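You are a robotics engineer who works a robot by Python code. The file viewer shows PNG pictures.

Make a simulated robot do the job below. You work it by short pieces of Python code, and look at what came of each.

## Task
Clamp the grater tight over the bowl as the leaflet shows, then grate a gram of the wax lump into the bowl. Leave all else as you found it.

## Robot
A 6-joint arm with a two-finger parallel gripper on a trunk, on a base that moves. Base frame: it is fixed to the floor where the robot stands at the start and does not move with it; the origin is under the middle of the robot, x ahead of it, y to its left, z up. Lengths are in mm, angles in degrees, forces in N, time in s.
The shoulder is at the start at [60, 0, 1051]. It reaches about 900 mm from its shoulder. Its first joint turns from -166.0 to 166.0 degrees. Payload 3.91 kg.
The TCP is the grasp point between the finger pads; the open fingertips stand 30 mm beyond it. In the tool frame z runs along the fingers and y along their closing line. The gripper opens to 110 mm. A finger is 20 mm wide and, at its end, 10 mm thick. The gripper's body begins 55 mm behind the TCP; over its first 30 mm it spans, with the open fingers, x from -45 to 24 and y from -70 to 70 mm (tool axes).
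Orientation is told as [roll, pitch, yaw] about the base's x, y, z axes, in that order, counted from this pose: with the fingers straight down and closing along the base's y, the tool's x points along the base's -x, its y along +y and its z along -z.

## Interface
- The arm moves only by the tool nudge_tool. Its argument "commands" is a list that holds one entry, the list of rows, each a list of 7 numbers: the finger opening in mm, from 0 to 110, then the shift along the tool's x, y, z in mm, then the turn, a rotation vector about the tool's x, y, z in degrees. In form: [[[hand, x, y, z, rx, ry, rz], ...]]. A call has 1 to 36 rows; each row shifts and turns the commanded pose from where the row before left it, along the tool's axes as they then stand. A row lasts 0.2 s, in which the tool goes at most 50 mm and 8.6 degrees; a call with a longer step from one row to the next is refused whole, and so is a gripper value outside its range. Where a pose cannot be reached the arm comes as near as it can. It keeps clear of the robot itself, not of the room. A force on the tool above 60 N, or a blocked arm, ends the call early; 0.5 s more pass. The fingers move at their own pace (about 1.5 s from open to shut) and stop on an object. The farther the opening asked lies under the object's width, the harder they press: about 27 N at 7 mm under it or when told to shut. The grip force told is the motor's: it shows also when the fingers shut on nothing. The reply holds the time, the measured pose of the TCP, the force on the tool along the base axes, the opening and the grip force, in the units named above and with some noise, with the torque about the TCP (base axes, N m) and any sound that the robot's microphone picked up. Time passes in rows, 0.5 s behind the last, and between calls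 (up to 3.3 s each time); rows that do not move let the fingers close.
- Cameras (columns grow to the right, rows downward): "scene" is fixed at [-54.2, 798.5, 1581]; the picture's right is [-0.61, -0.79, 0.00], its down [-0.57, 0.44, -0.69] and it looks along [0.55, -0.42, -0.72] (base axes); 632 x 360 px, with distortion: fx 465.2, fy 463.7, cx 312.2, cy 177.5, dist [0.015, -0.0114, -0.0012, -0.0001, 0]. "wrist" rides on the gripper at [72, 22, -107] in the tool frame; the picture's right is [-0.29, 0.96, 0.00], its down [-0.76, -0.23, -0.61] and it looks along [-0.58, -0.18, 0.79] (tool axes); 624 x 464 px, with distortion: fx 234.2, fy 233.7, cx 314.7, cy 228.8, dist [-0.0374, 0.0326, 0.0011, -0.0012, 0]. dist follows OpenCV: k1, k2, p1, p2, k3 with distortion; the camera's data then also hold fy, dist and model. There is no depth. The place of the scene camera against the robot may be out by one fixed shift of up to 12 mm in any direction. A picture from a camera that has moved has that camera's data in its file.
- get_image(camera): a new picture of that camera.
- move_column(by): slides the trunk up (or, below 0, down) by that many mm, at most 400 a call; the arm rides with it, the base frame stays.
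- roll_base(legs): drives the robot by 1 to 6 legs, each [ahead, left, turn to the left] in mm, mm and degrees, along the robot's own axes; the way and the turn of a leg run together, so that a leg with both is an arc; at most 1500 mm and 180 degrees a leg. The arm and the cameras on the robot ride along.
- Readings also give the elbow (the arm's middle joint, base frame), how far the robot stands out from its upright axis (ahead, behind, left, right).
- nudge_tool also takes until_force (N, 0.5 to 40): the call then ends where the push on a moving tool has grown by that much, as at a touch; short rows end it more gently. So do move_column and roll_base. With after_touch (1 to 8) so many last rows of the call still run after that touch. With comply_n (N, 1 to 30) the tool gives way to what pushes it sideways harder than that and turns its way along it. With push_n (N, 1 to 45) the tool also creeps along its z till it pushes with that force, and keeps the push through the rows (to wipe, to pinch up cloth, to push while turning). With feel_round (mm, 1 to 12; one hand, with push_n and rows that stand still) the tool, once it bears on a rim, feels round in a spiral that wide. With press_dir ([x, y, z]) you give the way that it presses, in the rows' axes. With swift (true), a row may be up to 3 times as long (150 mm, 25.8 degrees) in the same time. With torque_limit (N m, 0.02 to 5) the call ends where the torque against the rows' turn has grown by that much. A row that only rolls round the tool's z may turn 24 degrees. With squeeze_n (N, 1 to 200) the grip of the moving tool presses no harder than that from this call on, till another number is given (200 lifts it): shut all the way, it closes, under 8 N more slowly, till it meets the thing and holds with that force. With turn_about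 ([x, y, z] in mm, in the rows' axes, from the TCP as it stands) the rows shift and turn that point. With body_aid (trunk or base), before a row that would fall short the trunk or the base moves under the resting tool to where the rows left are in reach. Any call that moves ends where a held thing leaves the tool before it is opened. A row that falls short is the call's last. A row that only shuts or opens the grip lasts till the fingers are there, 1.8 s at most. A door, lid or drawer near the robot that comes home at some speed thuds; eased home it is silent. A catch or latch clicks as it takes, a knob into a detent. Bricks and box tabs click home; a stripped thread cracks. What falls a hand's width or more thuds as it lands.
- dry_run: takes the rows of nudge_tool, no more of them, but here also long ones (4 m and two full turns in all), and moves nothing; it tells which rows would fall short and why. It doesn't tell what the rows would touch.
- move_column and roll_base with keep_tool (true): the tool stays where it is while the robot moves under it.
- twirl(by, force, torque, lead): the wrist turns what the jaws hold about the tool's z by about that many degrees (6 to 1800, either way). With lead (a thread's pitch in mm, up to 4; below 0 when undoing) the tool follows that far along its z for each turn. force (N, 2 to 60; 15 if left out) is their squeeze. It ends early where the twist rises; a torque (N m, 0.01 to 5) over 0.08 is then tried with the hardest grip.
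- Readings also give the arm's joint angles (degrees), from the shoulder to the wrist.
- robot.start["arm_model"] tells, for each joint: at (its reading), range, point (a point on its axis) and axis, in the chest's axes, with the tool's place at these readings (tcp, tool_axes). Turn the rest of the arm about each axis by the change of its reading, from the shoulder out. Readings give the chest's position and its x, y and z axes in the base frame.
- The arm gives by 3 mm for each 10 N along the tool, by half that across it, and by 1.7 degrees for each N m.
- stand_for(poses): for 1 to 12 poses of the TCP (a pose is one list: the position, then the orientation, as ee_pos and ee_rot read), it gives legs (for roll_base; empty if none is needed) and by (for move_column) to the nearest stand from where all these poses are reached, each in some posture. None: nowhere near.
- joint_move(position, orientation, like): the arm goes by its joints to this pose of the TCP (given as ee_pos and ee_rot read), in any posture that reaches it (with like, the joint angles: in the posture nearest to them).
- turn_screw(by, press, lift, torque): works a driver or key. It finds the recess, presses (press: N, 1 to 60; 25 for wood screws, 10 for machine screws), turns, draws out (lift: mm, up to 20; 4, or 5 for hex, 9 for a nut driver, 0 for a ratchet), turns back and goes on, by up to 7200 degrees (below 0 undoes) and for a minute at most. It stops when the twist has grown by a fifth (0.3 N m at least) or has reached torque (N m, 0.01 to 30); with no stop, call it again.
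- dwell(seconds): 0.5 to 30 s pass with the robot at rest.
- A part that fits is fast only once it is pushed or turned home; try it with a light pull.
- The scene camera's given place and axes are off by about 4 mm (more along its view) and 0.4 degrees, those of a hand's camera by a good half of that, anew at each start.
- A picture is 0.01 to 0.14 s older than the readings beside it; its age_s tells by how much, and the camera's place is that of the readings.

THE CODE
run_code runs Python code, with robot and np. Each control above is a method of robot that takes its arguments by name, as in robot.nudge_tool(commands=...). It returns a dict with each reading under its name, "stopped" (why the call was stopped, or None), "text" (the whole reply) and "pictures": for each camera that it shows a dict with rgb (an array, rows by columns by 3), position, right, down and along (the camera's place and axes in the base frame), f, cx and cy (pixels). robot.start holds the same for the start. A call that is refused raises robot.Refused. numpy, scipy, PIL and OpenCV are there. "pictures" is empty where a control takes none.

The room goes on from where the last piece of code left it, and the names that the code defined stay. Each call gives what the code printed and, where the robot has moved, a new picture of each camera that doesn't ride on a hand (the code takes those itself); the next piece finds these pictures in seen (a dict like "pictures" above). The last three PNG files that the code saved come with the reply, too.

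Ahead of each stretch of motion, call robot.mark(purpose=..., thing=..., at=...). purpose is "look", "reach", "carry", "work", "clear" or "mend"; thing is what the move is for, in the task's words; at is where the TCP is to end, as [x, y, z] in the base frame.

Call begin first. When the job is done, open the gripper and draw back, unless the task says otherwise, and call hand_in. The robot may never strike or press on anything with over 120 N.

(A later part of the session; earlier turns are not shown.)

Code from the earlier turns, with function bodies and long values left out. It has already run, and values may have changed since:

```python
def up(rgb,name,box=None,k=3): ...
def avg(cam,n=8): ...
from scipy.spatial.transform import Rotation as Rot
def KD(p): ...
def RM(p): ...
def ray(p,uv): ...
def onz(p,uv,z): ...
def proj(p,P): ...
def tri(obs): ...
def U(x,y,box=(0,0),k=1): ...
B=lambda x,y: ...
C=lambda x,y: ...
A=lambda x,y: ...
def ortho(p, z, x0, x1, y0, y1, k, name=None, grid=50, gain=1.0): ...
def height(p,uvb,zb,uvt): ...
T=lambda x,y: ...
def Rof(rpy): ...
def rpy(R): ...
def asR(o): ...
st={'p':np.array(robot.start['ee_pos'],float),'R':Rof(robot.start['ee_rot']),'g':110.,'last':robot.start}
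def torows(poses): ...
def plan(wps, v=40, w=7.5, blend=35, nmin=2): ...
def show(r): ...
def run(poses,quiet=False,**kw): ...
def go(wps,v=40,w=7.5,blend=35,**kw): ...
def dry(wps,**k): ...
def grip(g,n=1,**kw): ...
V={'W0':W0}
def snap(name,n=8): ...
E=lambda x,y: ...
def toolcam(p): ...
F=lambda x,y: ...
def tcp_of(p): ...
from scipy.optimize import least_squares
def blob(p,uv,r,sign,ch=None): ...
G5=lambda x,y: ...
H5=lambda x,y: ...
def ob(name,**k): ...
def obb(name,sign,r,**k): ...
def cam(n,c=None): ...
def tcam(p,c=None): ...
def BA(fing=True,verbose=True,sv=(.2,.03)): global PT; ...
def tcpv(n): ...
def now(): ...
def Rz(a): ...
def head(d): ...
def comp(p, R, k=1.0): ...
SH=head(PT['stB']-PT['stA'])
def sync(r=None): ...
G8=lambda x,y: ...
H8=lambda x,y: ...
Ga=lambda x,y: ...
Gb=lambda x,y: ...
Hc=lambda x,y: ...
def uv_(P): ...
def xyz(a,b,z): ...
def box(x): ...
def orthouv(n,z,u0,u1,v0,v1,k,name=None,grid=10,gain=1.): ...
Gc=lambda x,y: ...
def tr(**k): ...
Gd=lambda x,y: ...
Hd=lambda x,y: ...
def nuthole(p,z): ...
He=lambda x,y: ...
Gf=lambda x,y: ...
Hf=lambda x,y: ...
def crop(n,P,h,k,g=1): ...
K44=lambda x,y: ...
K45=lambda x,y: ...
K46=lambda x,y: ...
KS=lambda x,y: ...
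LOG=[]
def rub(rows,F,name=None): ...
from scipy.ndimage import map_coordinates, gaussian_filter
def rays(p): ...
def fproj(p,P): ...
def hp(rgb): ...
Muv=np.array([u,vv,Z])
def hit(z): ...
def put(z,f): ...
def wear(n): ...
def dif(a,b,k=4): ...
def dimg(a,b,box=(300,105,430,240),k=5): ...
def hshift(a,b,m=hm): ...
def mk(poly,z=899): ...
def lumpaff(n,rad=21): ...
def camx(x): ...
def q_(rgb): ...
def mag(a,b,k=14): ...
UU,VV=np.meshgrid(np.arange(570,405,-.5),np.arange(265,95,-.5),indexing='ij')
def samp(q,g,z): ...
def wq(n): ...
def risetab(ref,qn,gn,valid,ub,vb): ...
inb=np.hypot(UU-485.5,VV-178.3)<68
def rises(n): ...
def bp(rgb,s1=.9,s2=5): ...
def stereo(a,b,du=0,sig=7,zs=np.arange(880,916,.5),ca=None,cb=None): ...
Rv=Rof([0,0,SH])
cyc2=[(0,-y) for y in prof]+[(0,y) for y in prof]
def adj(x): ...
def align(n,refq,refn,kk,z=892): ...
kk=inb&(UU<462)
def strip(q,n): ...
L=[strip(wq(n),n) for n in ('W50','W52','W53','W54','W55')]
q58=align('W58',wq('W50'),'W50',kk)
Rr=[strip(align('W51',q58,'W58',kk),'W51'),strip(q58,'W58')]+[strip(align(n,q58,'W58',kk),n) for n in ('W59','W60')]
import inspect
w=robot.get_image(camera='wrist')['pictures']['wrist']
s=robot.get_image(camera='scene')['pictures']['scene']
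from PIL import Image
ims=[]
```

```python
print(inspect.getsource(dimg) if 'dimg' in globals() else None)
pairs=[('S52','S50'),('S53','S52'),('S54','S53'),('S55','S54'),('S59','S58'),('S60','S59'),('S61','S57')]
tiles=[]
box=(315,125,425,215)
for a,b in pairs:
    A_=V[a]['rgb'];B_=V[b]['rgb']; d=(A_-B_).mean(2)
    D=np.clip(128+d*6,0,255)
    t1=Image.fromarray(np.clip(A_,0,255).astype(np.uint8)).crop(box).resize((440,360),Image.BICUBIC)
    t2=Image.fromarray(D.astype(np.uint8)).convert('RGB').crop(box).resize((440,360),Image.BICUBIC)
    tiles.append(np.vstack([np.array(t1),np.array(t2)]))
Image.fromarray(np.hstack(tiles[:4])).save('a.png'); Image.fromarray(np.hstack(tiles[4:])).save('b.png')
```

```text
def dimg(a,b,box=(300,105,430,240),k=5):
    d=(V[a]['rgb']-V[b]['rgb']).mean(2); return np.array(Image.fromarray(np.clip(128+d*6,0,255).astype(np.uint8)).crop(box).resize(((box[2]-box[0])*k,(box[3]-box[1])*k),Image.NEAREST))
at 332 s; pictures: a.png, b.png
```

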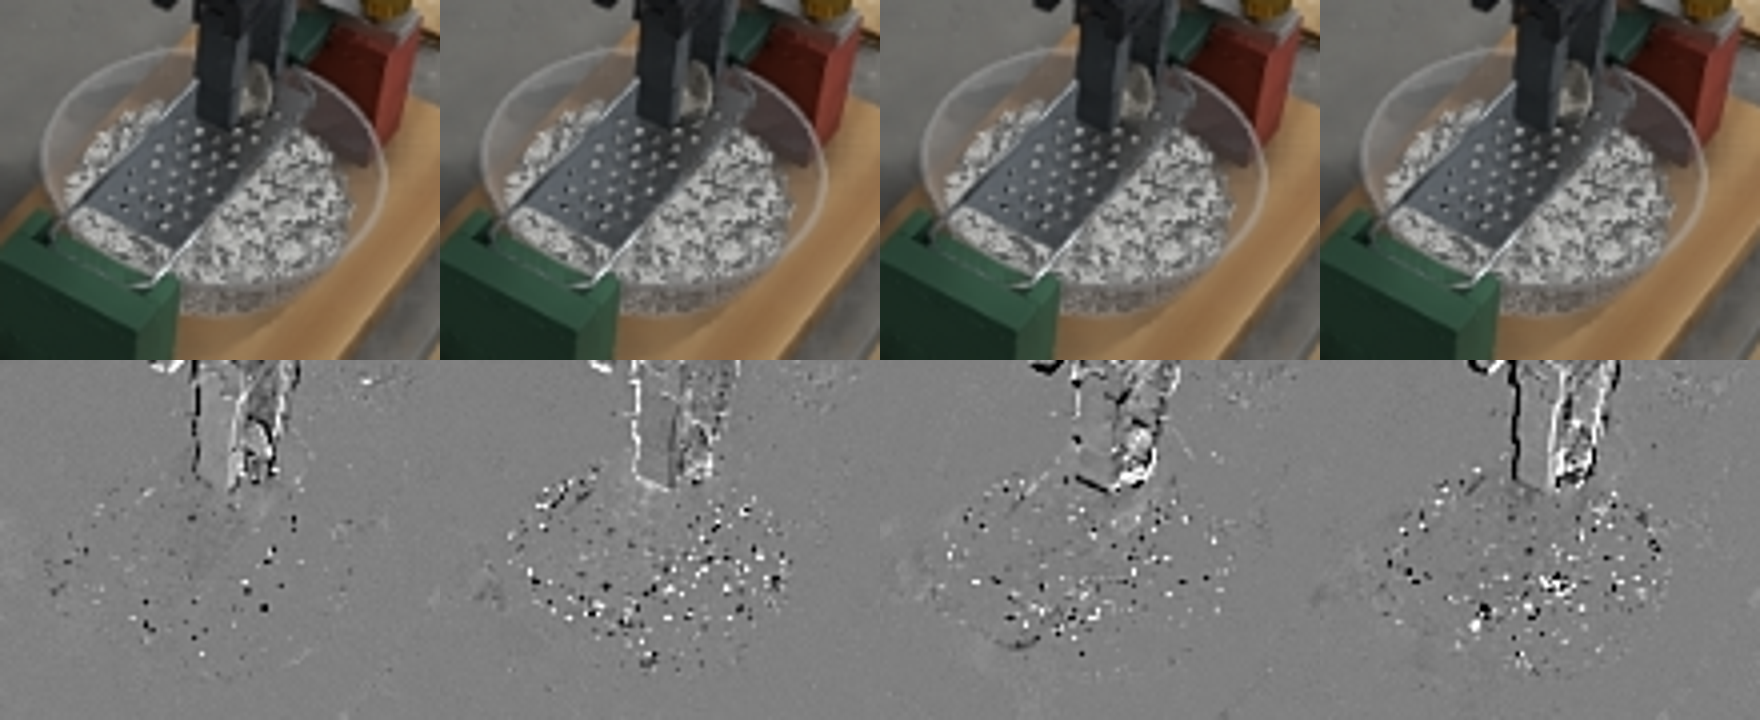

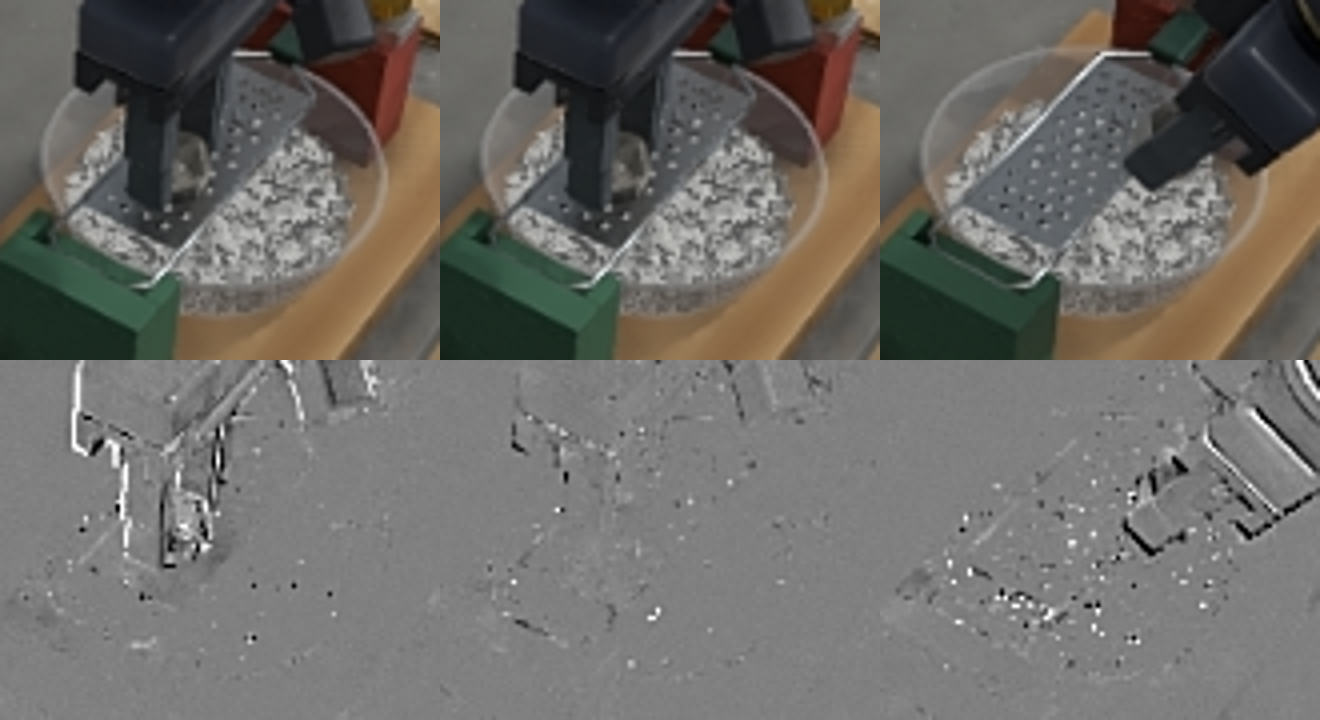

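```python
robot.mark(purpose='work',thing='wax lump on the grater',at=[float(x) for x in xyz(481,221,980)])
go([(xyz(477,221,1003),Rof([0,-2,SH]),None),(xyz(481,223,986),Rv,None)],v=25,blend=10)
go([(xyz(481,223,972),None,None)],v=4,until_force=3)
V['S61b']=avg('scene',12); snap('W61b',12)
print(uv_(now()[0]))
rub(cyc2*3,18,'W62')
hshift('S62','S61b')
def dd(pairs):
    tiles=[]
    for a,b in pairs:
        A_=V[a]['rgb'];B_=V[b]['rgb']; d=(A_-B_).mean(2)
        D=np.clip(128+d*6,0,255)
        t1=Image.fromarray(np.clip(A_,0,255).astype(np.uint8)).crop(box).resize((660,540),Image.BICUBIC)
        t2=Image.fromarray(D.astype(np.uint8)).convert('RGB').crop(box).resize((660,540),Image.BICUBIC)
        tiles.append(np.hstack([np.array(t1),np.array(t2)]))
    Image.fromarray(np.vstack(tiles)).save('a.png')
dd([('S62','S61b')])
up(V['W62']['rgb'],'b.png',(140,40,460,280),4)
up(V['W61b']['rgb'],'c.png',(140,40,460,280),4)
```

```text
clock: 334.3
ee_pos: [395.7, 351.9, 986.9]
ee_rot: [-0.1, -0.2, 16.7]
contact_force: [-0.1, 0.3, -1.1]
moment: [0.0, -0.01, 0.02]
opening: 33.2
grasp_force: 27.2
joint angles: [-27.4, 29.4, 0.0, 89.8, -0.1, 60.5, 10.7]
joints allow a turn about the tool's z of: [160.0, -180.0]
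cmd [397.32 351.04 986.  ] [ 0.    0.   16.59]
clock: 335.9
ee_pos: [396.6, 352.4, 979.4]
ee_rot: [-0.1, -0.2, 16.7]
contact_force: [-0.3, -0.1, -0.8]
moment: [0.0, 0.0, 0.01]
opening: 33.2
grasp_force: 27.0
joint angles: [-27.4, 30.1, 0.0, 90.2, -0.1, 59.5, 10.8]
elbow: [150.4, 222.6, 1380.0]
joints allow a turn about the tool's z of: [160.0, -180.0]
trunk travel left (down, up): [-491.0, 99.0]
robot x, y, heading: [-45.6, 155.3, -0.3]
stands out: [499.0, 296.0, 296.0, 296.0]
chest position: [-47.3, 153.7, 1050.8]
chest axes: [[1.0, 0.0001, -0.0006], [-0.0001, 1.0, -0.0009], [0.0006, 0.0009, 1.0]]
stopped in row 5: the force on the tool changed by as much as was asked; the commanded pose now lies on the row's line, as far along as the tool got
cmd [397.32 351.04 972.  ] [ 0.    0.   16.59]
[480.78 225.27 979.28]
342.4 F [-0.83 -5.6  16.9 ] M [-0.09  0.04  0.03] p [482.06 223.04 978.73] [-0.03 -0.57 16.72] 33.2 None []
S62 S61b shift px [ 4. -3.] /1000 changed 10 of 878
at 342 s; pictures: scene, a.png, b.png, c.png
```

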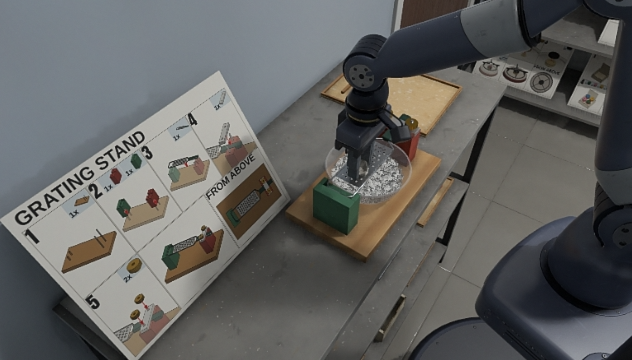

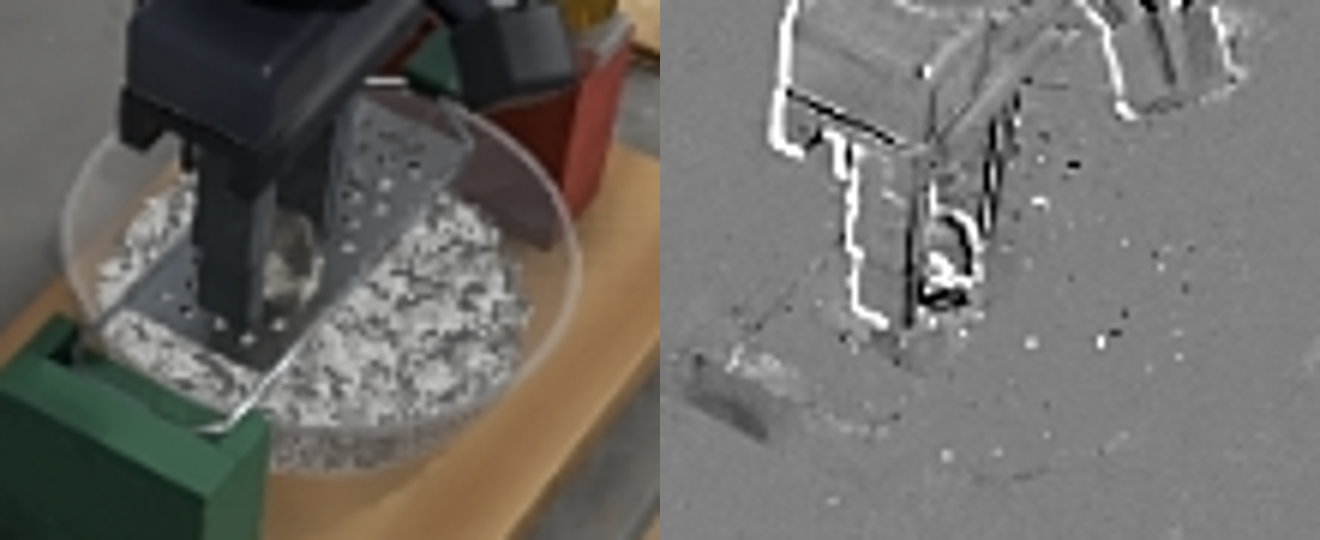

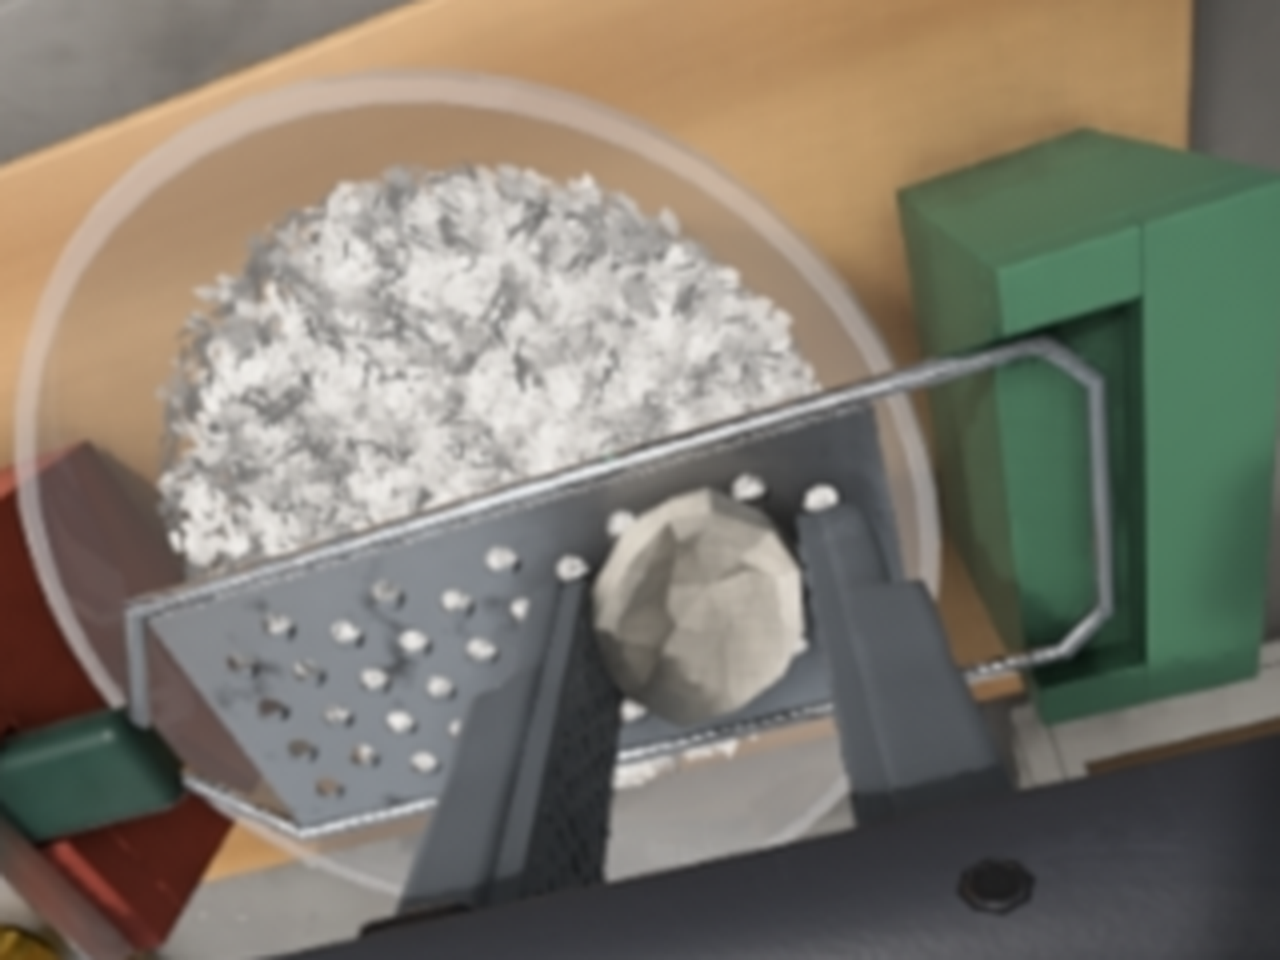

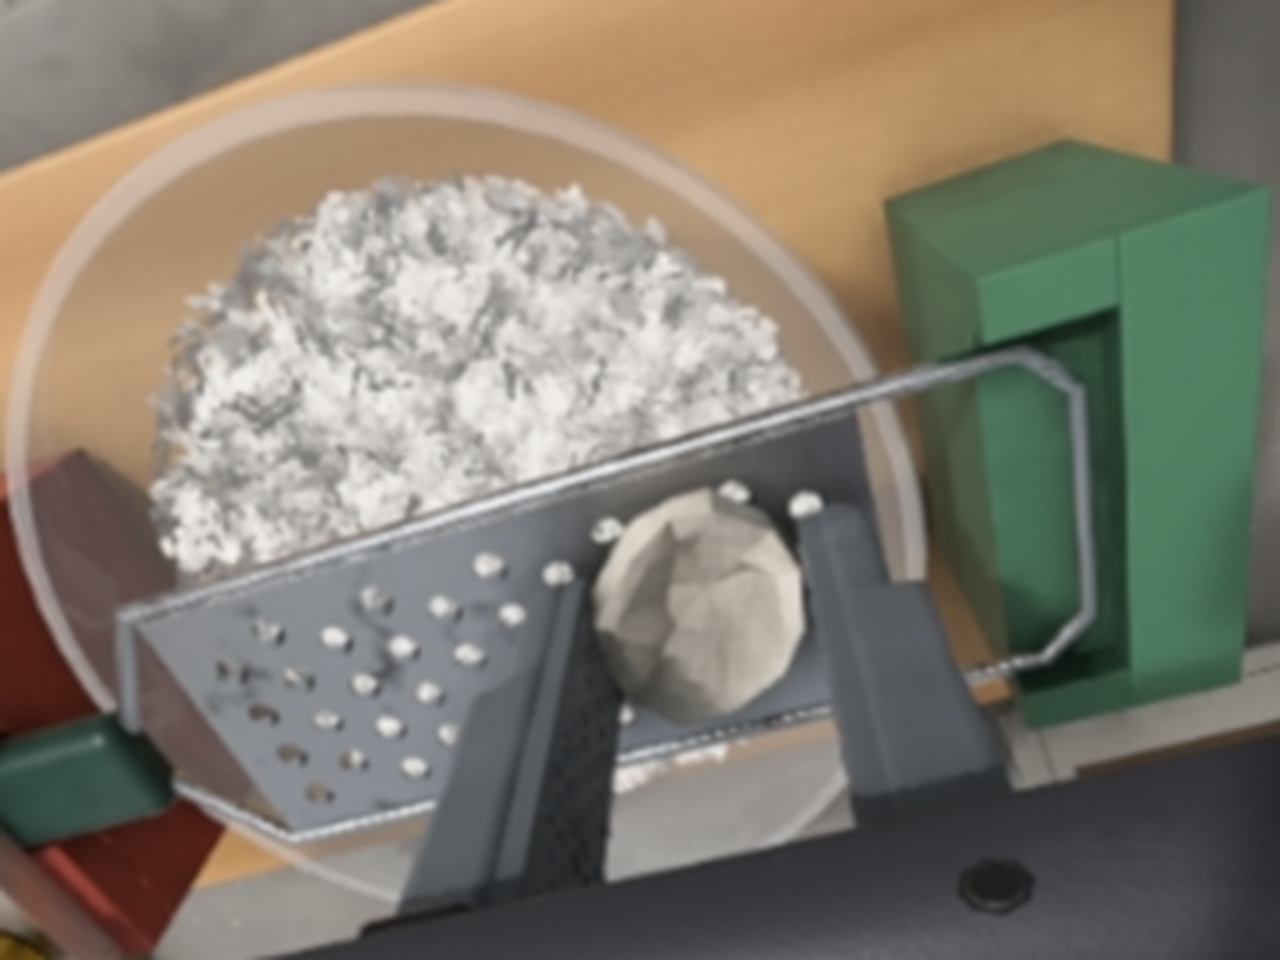

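```python
st['p']=xyz(482,224,973.7); st['R']=Rv
robot.mark(purpose='carry',thing='wax lump',at=[float(x) for x in xyz(556,534.3,877)])
go([(xyz(482,228,1015),Rv,None),(xyz(490,345,1020),None,None),(xyz(550,528,960),None,None),(xyz(556,534.3,892),None,None)],v=40,blend=25)
print(uv_(now()[0]))
snap('W63'); V['S63']=avg('scene',10)
up(V['W63']['rgb'],'a.png',None,2); up(V['S63']['rgb'],'b.png',None,2)
```

```text
clock: 345.5
ee_pos: [377.8, 671.7, 888.9]
ee_rot: [0.0, -0.2, 16.7]
contact_force: [0.0, 0.2, 0.1]
moment: [0.02, -0.01, -0.01]
opening: 33.2
grasp_force: 26.7
joint angles: [-54.7, 66.2, 0.0, 41.3, -0.2, 72.4, 38.0]
joints allow a turn about the tool's z of: [130.0, -210.0]
cmd [380.32 670.8  892.  ] [ 0.    0.   16.59]
[554.95 535.53 889.26]
at 346 s; pictures: scene, a.png, b.png
```

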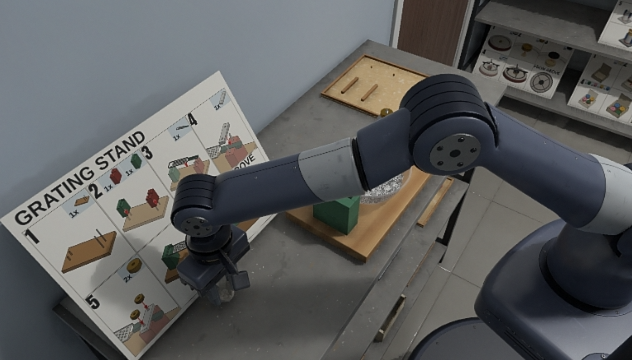

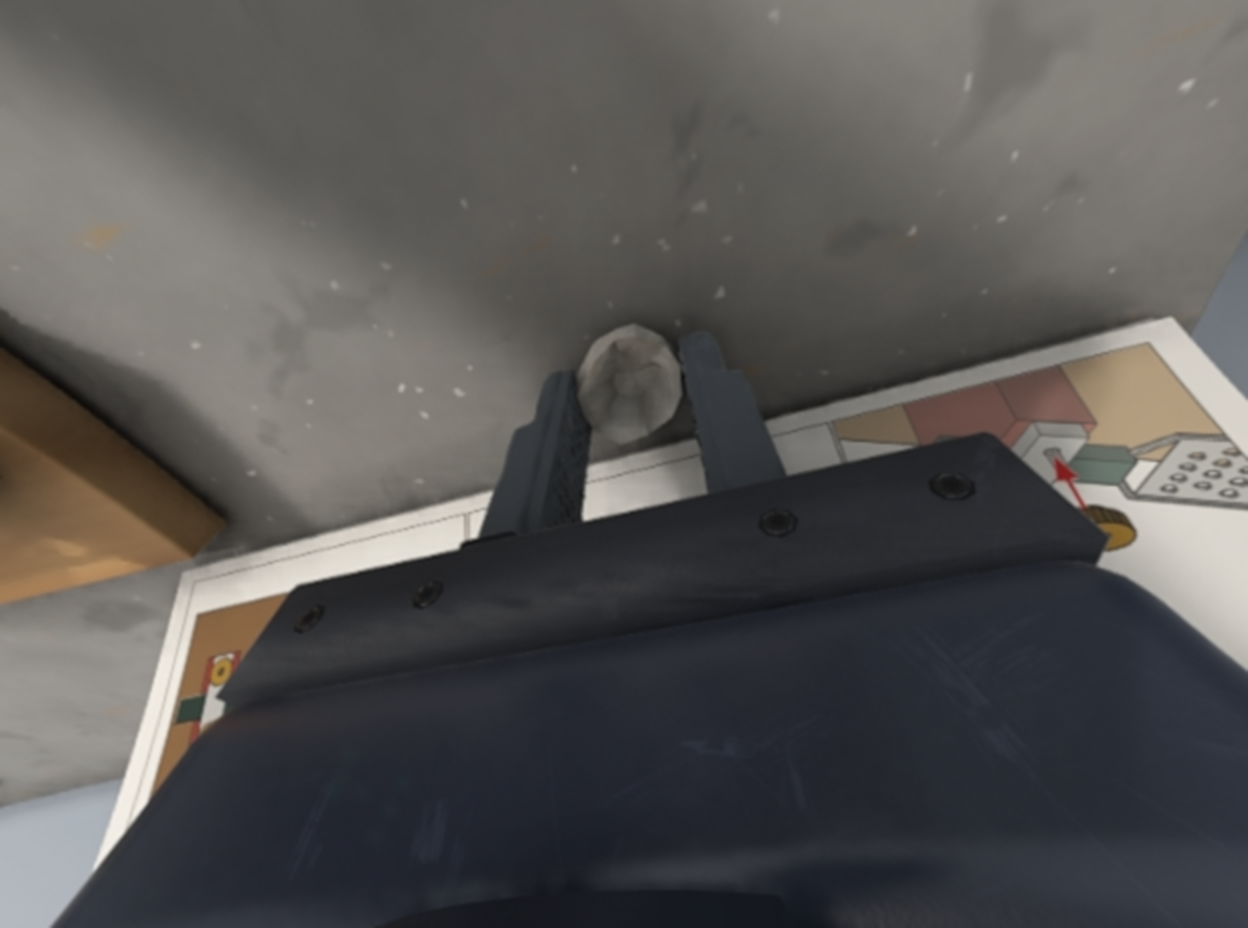

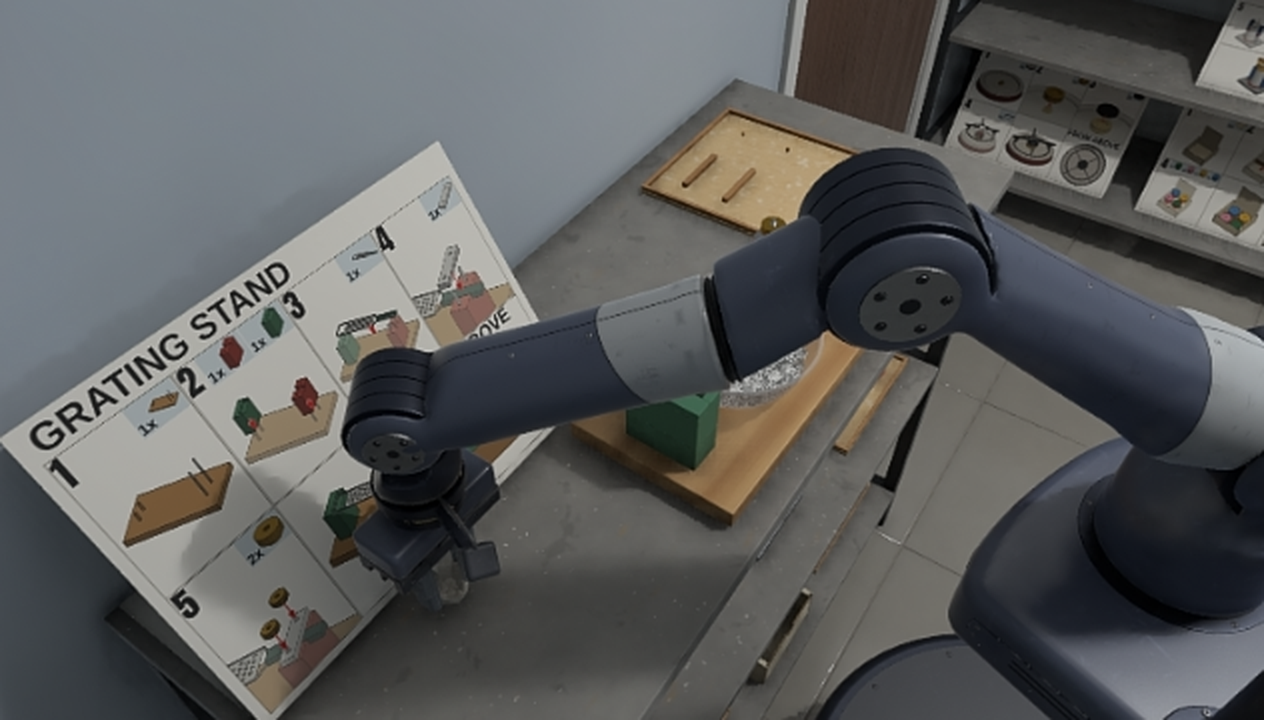

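```python
st['p']=now()[0].copy()
go([(xyz(556,534.3,870),None,None)],v=4,until_force=3)
print(uv_(now()[0]))
snap('W64'); up(V['W64']['rgb'],'a.png',(220,110,420,270),5)
```

```text
clock: 347.4
ee_pos: [378.6, 671.5, 876.3]
ee_rot: [0.0, -0.2, 16.7]
contact_force: [0.1, 0.5, -0.7]
moment: [0.0, 0.0, -0.01]
opening: 33.2
grasp_force: 26.7
joint angles: [-54.6, 67.3, 0.0, 41.4, -0.2, 71.2, 38.0]
elbow: [195.1, 418.4, 1219.9]
joints allow a turn about the tool's z of: [130.0, -210.0]
trunk travel left (down, up): [-491.0, 99.0]
robot x, y, heading: [-45.6, 155.3, -0.3]
stands out: [481.0, 296.0, 579.0, 296.0]
chest position: [-47.4, 155.5, 1050.6]
chest axes: [[1.0, 0.0, -0.0007], [0.0, 1.0, -0.0018], [0.0007, 0.0018, 1.0]]
stopped in row 7: the force on the tool changed by as much as was asked; the commanded pose now lies on the row's line, as far along as the tool got
cmd [380.32 670.8  870.  ] [ 0.    0.   16.59]
[555.64 535.67 876.93]
at 347 s; pictures: scene, a.png
```

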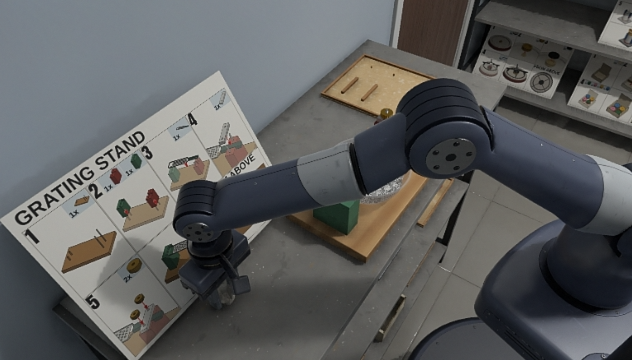

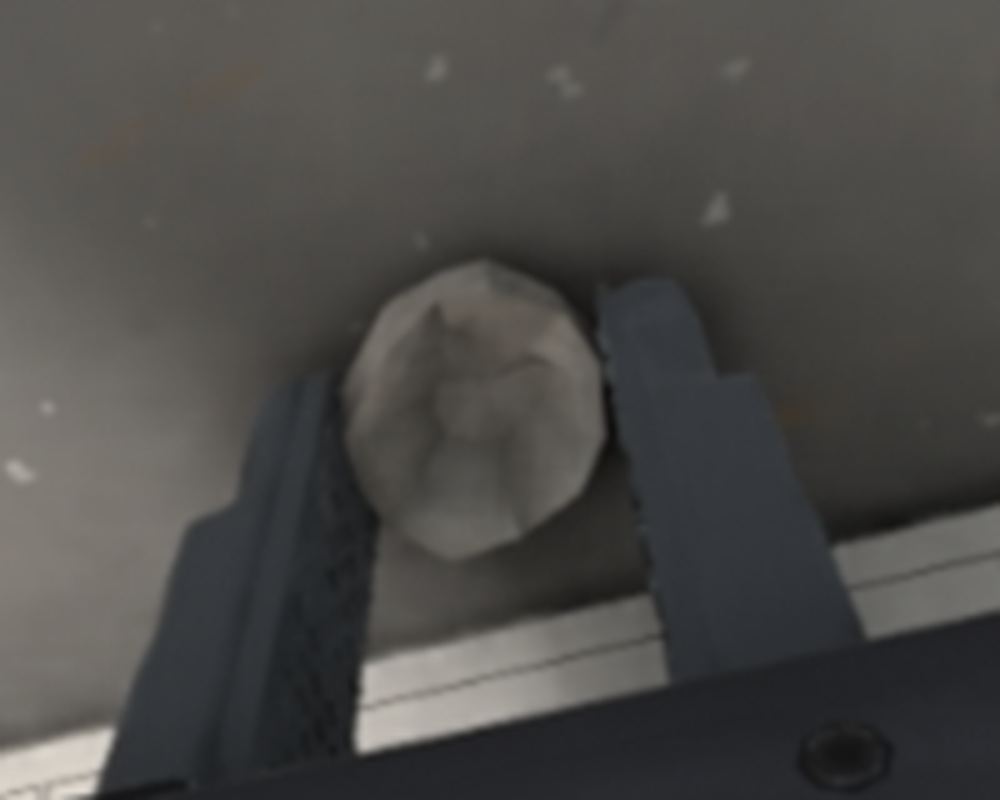

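```python
robot.mark(purpose='clear',thing='wax lump',at=[float(x) for x in xyz(450,470,1040)])
grip(56,quiet=True)
go([(xyz(553,535,935),None,None),(xyz(450,470,1040),None,None)],v=40,blend=25)
snap('W65'); V['S65']=avg('scene',12)
up(V['W65']['rgb'],'a.png',None,2); up(V['S65']['rgb'],'b.png',None,2)
up(robot.start['pictures']['scene']['rgb'],'c.png',None,2)
```

```text
clock: 350.3
ee_pos: [296.0, 577.0, 1040.5]
ee_rot: [0.0, -0.2, 16.7]
contact_force: [0.8, -0.2, -0.2]
moment: [0.03, 0.04, 0.02]
opening: 55.9
grasp_force: 0.1
joint angles: [-56.1, 36.4, 0.0, 68.5, -0.2, 75.0, 39.4]
joints allow a turn about the tool's z of: [130.0, -210.0]
cmd [ 297.09  578.91 1040.  ] [ 0.    0.   16.59]
at 350 s; pictures: scene, a.png, b.png, c.png
```

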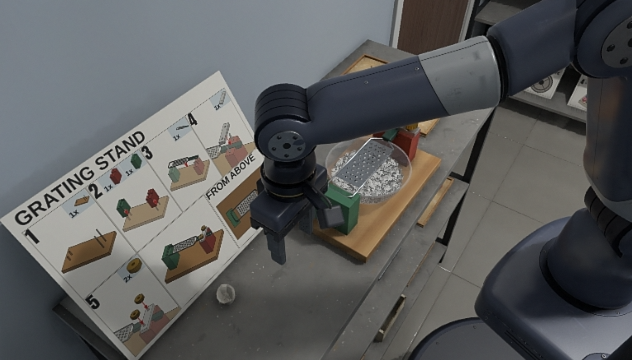

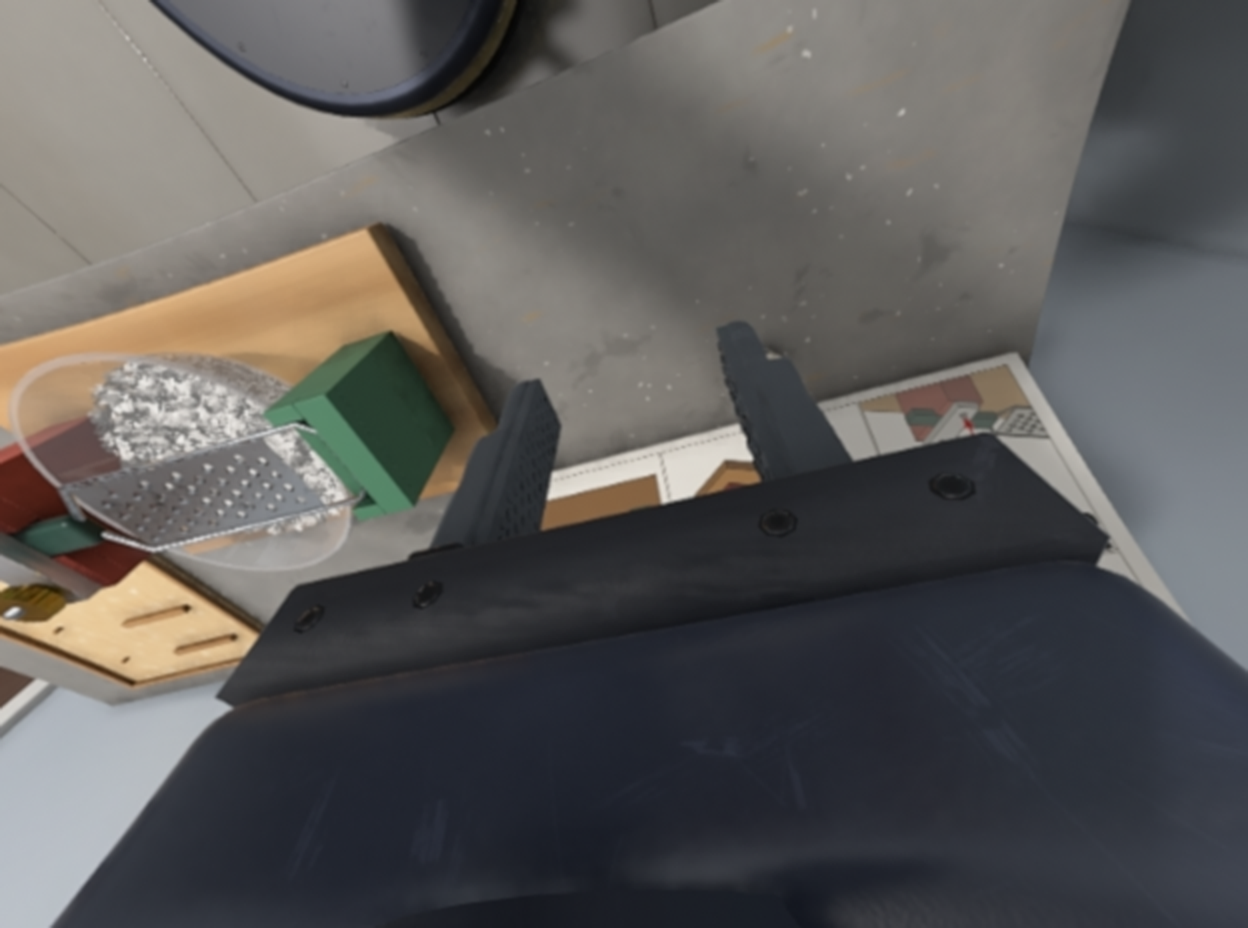

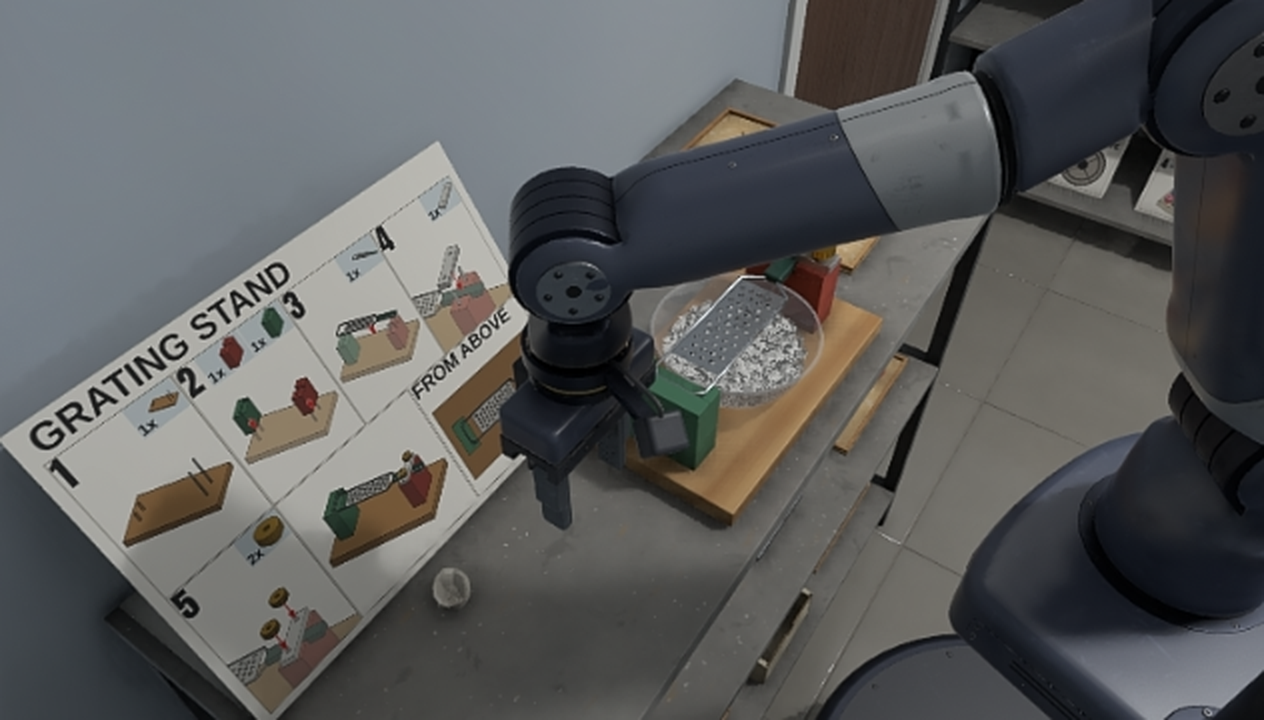

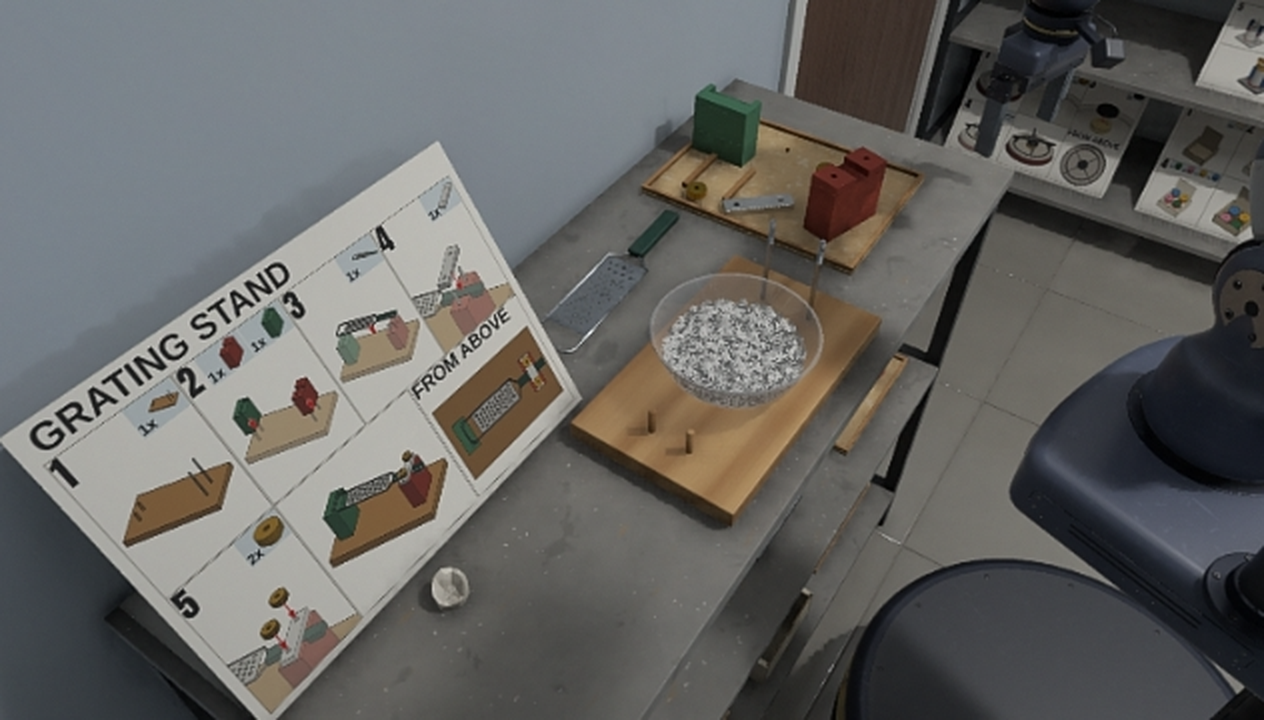

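Request:
hand_in()

```text
Handed in.
```

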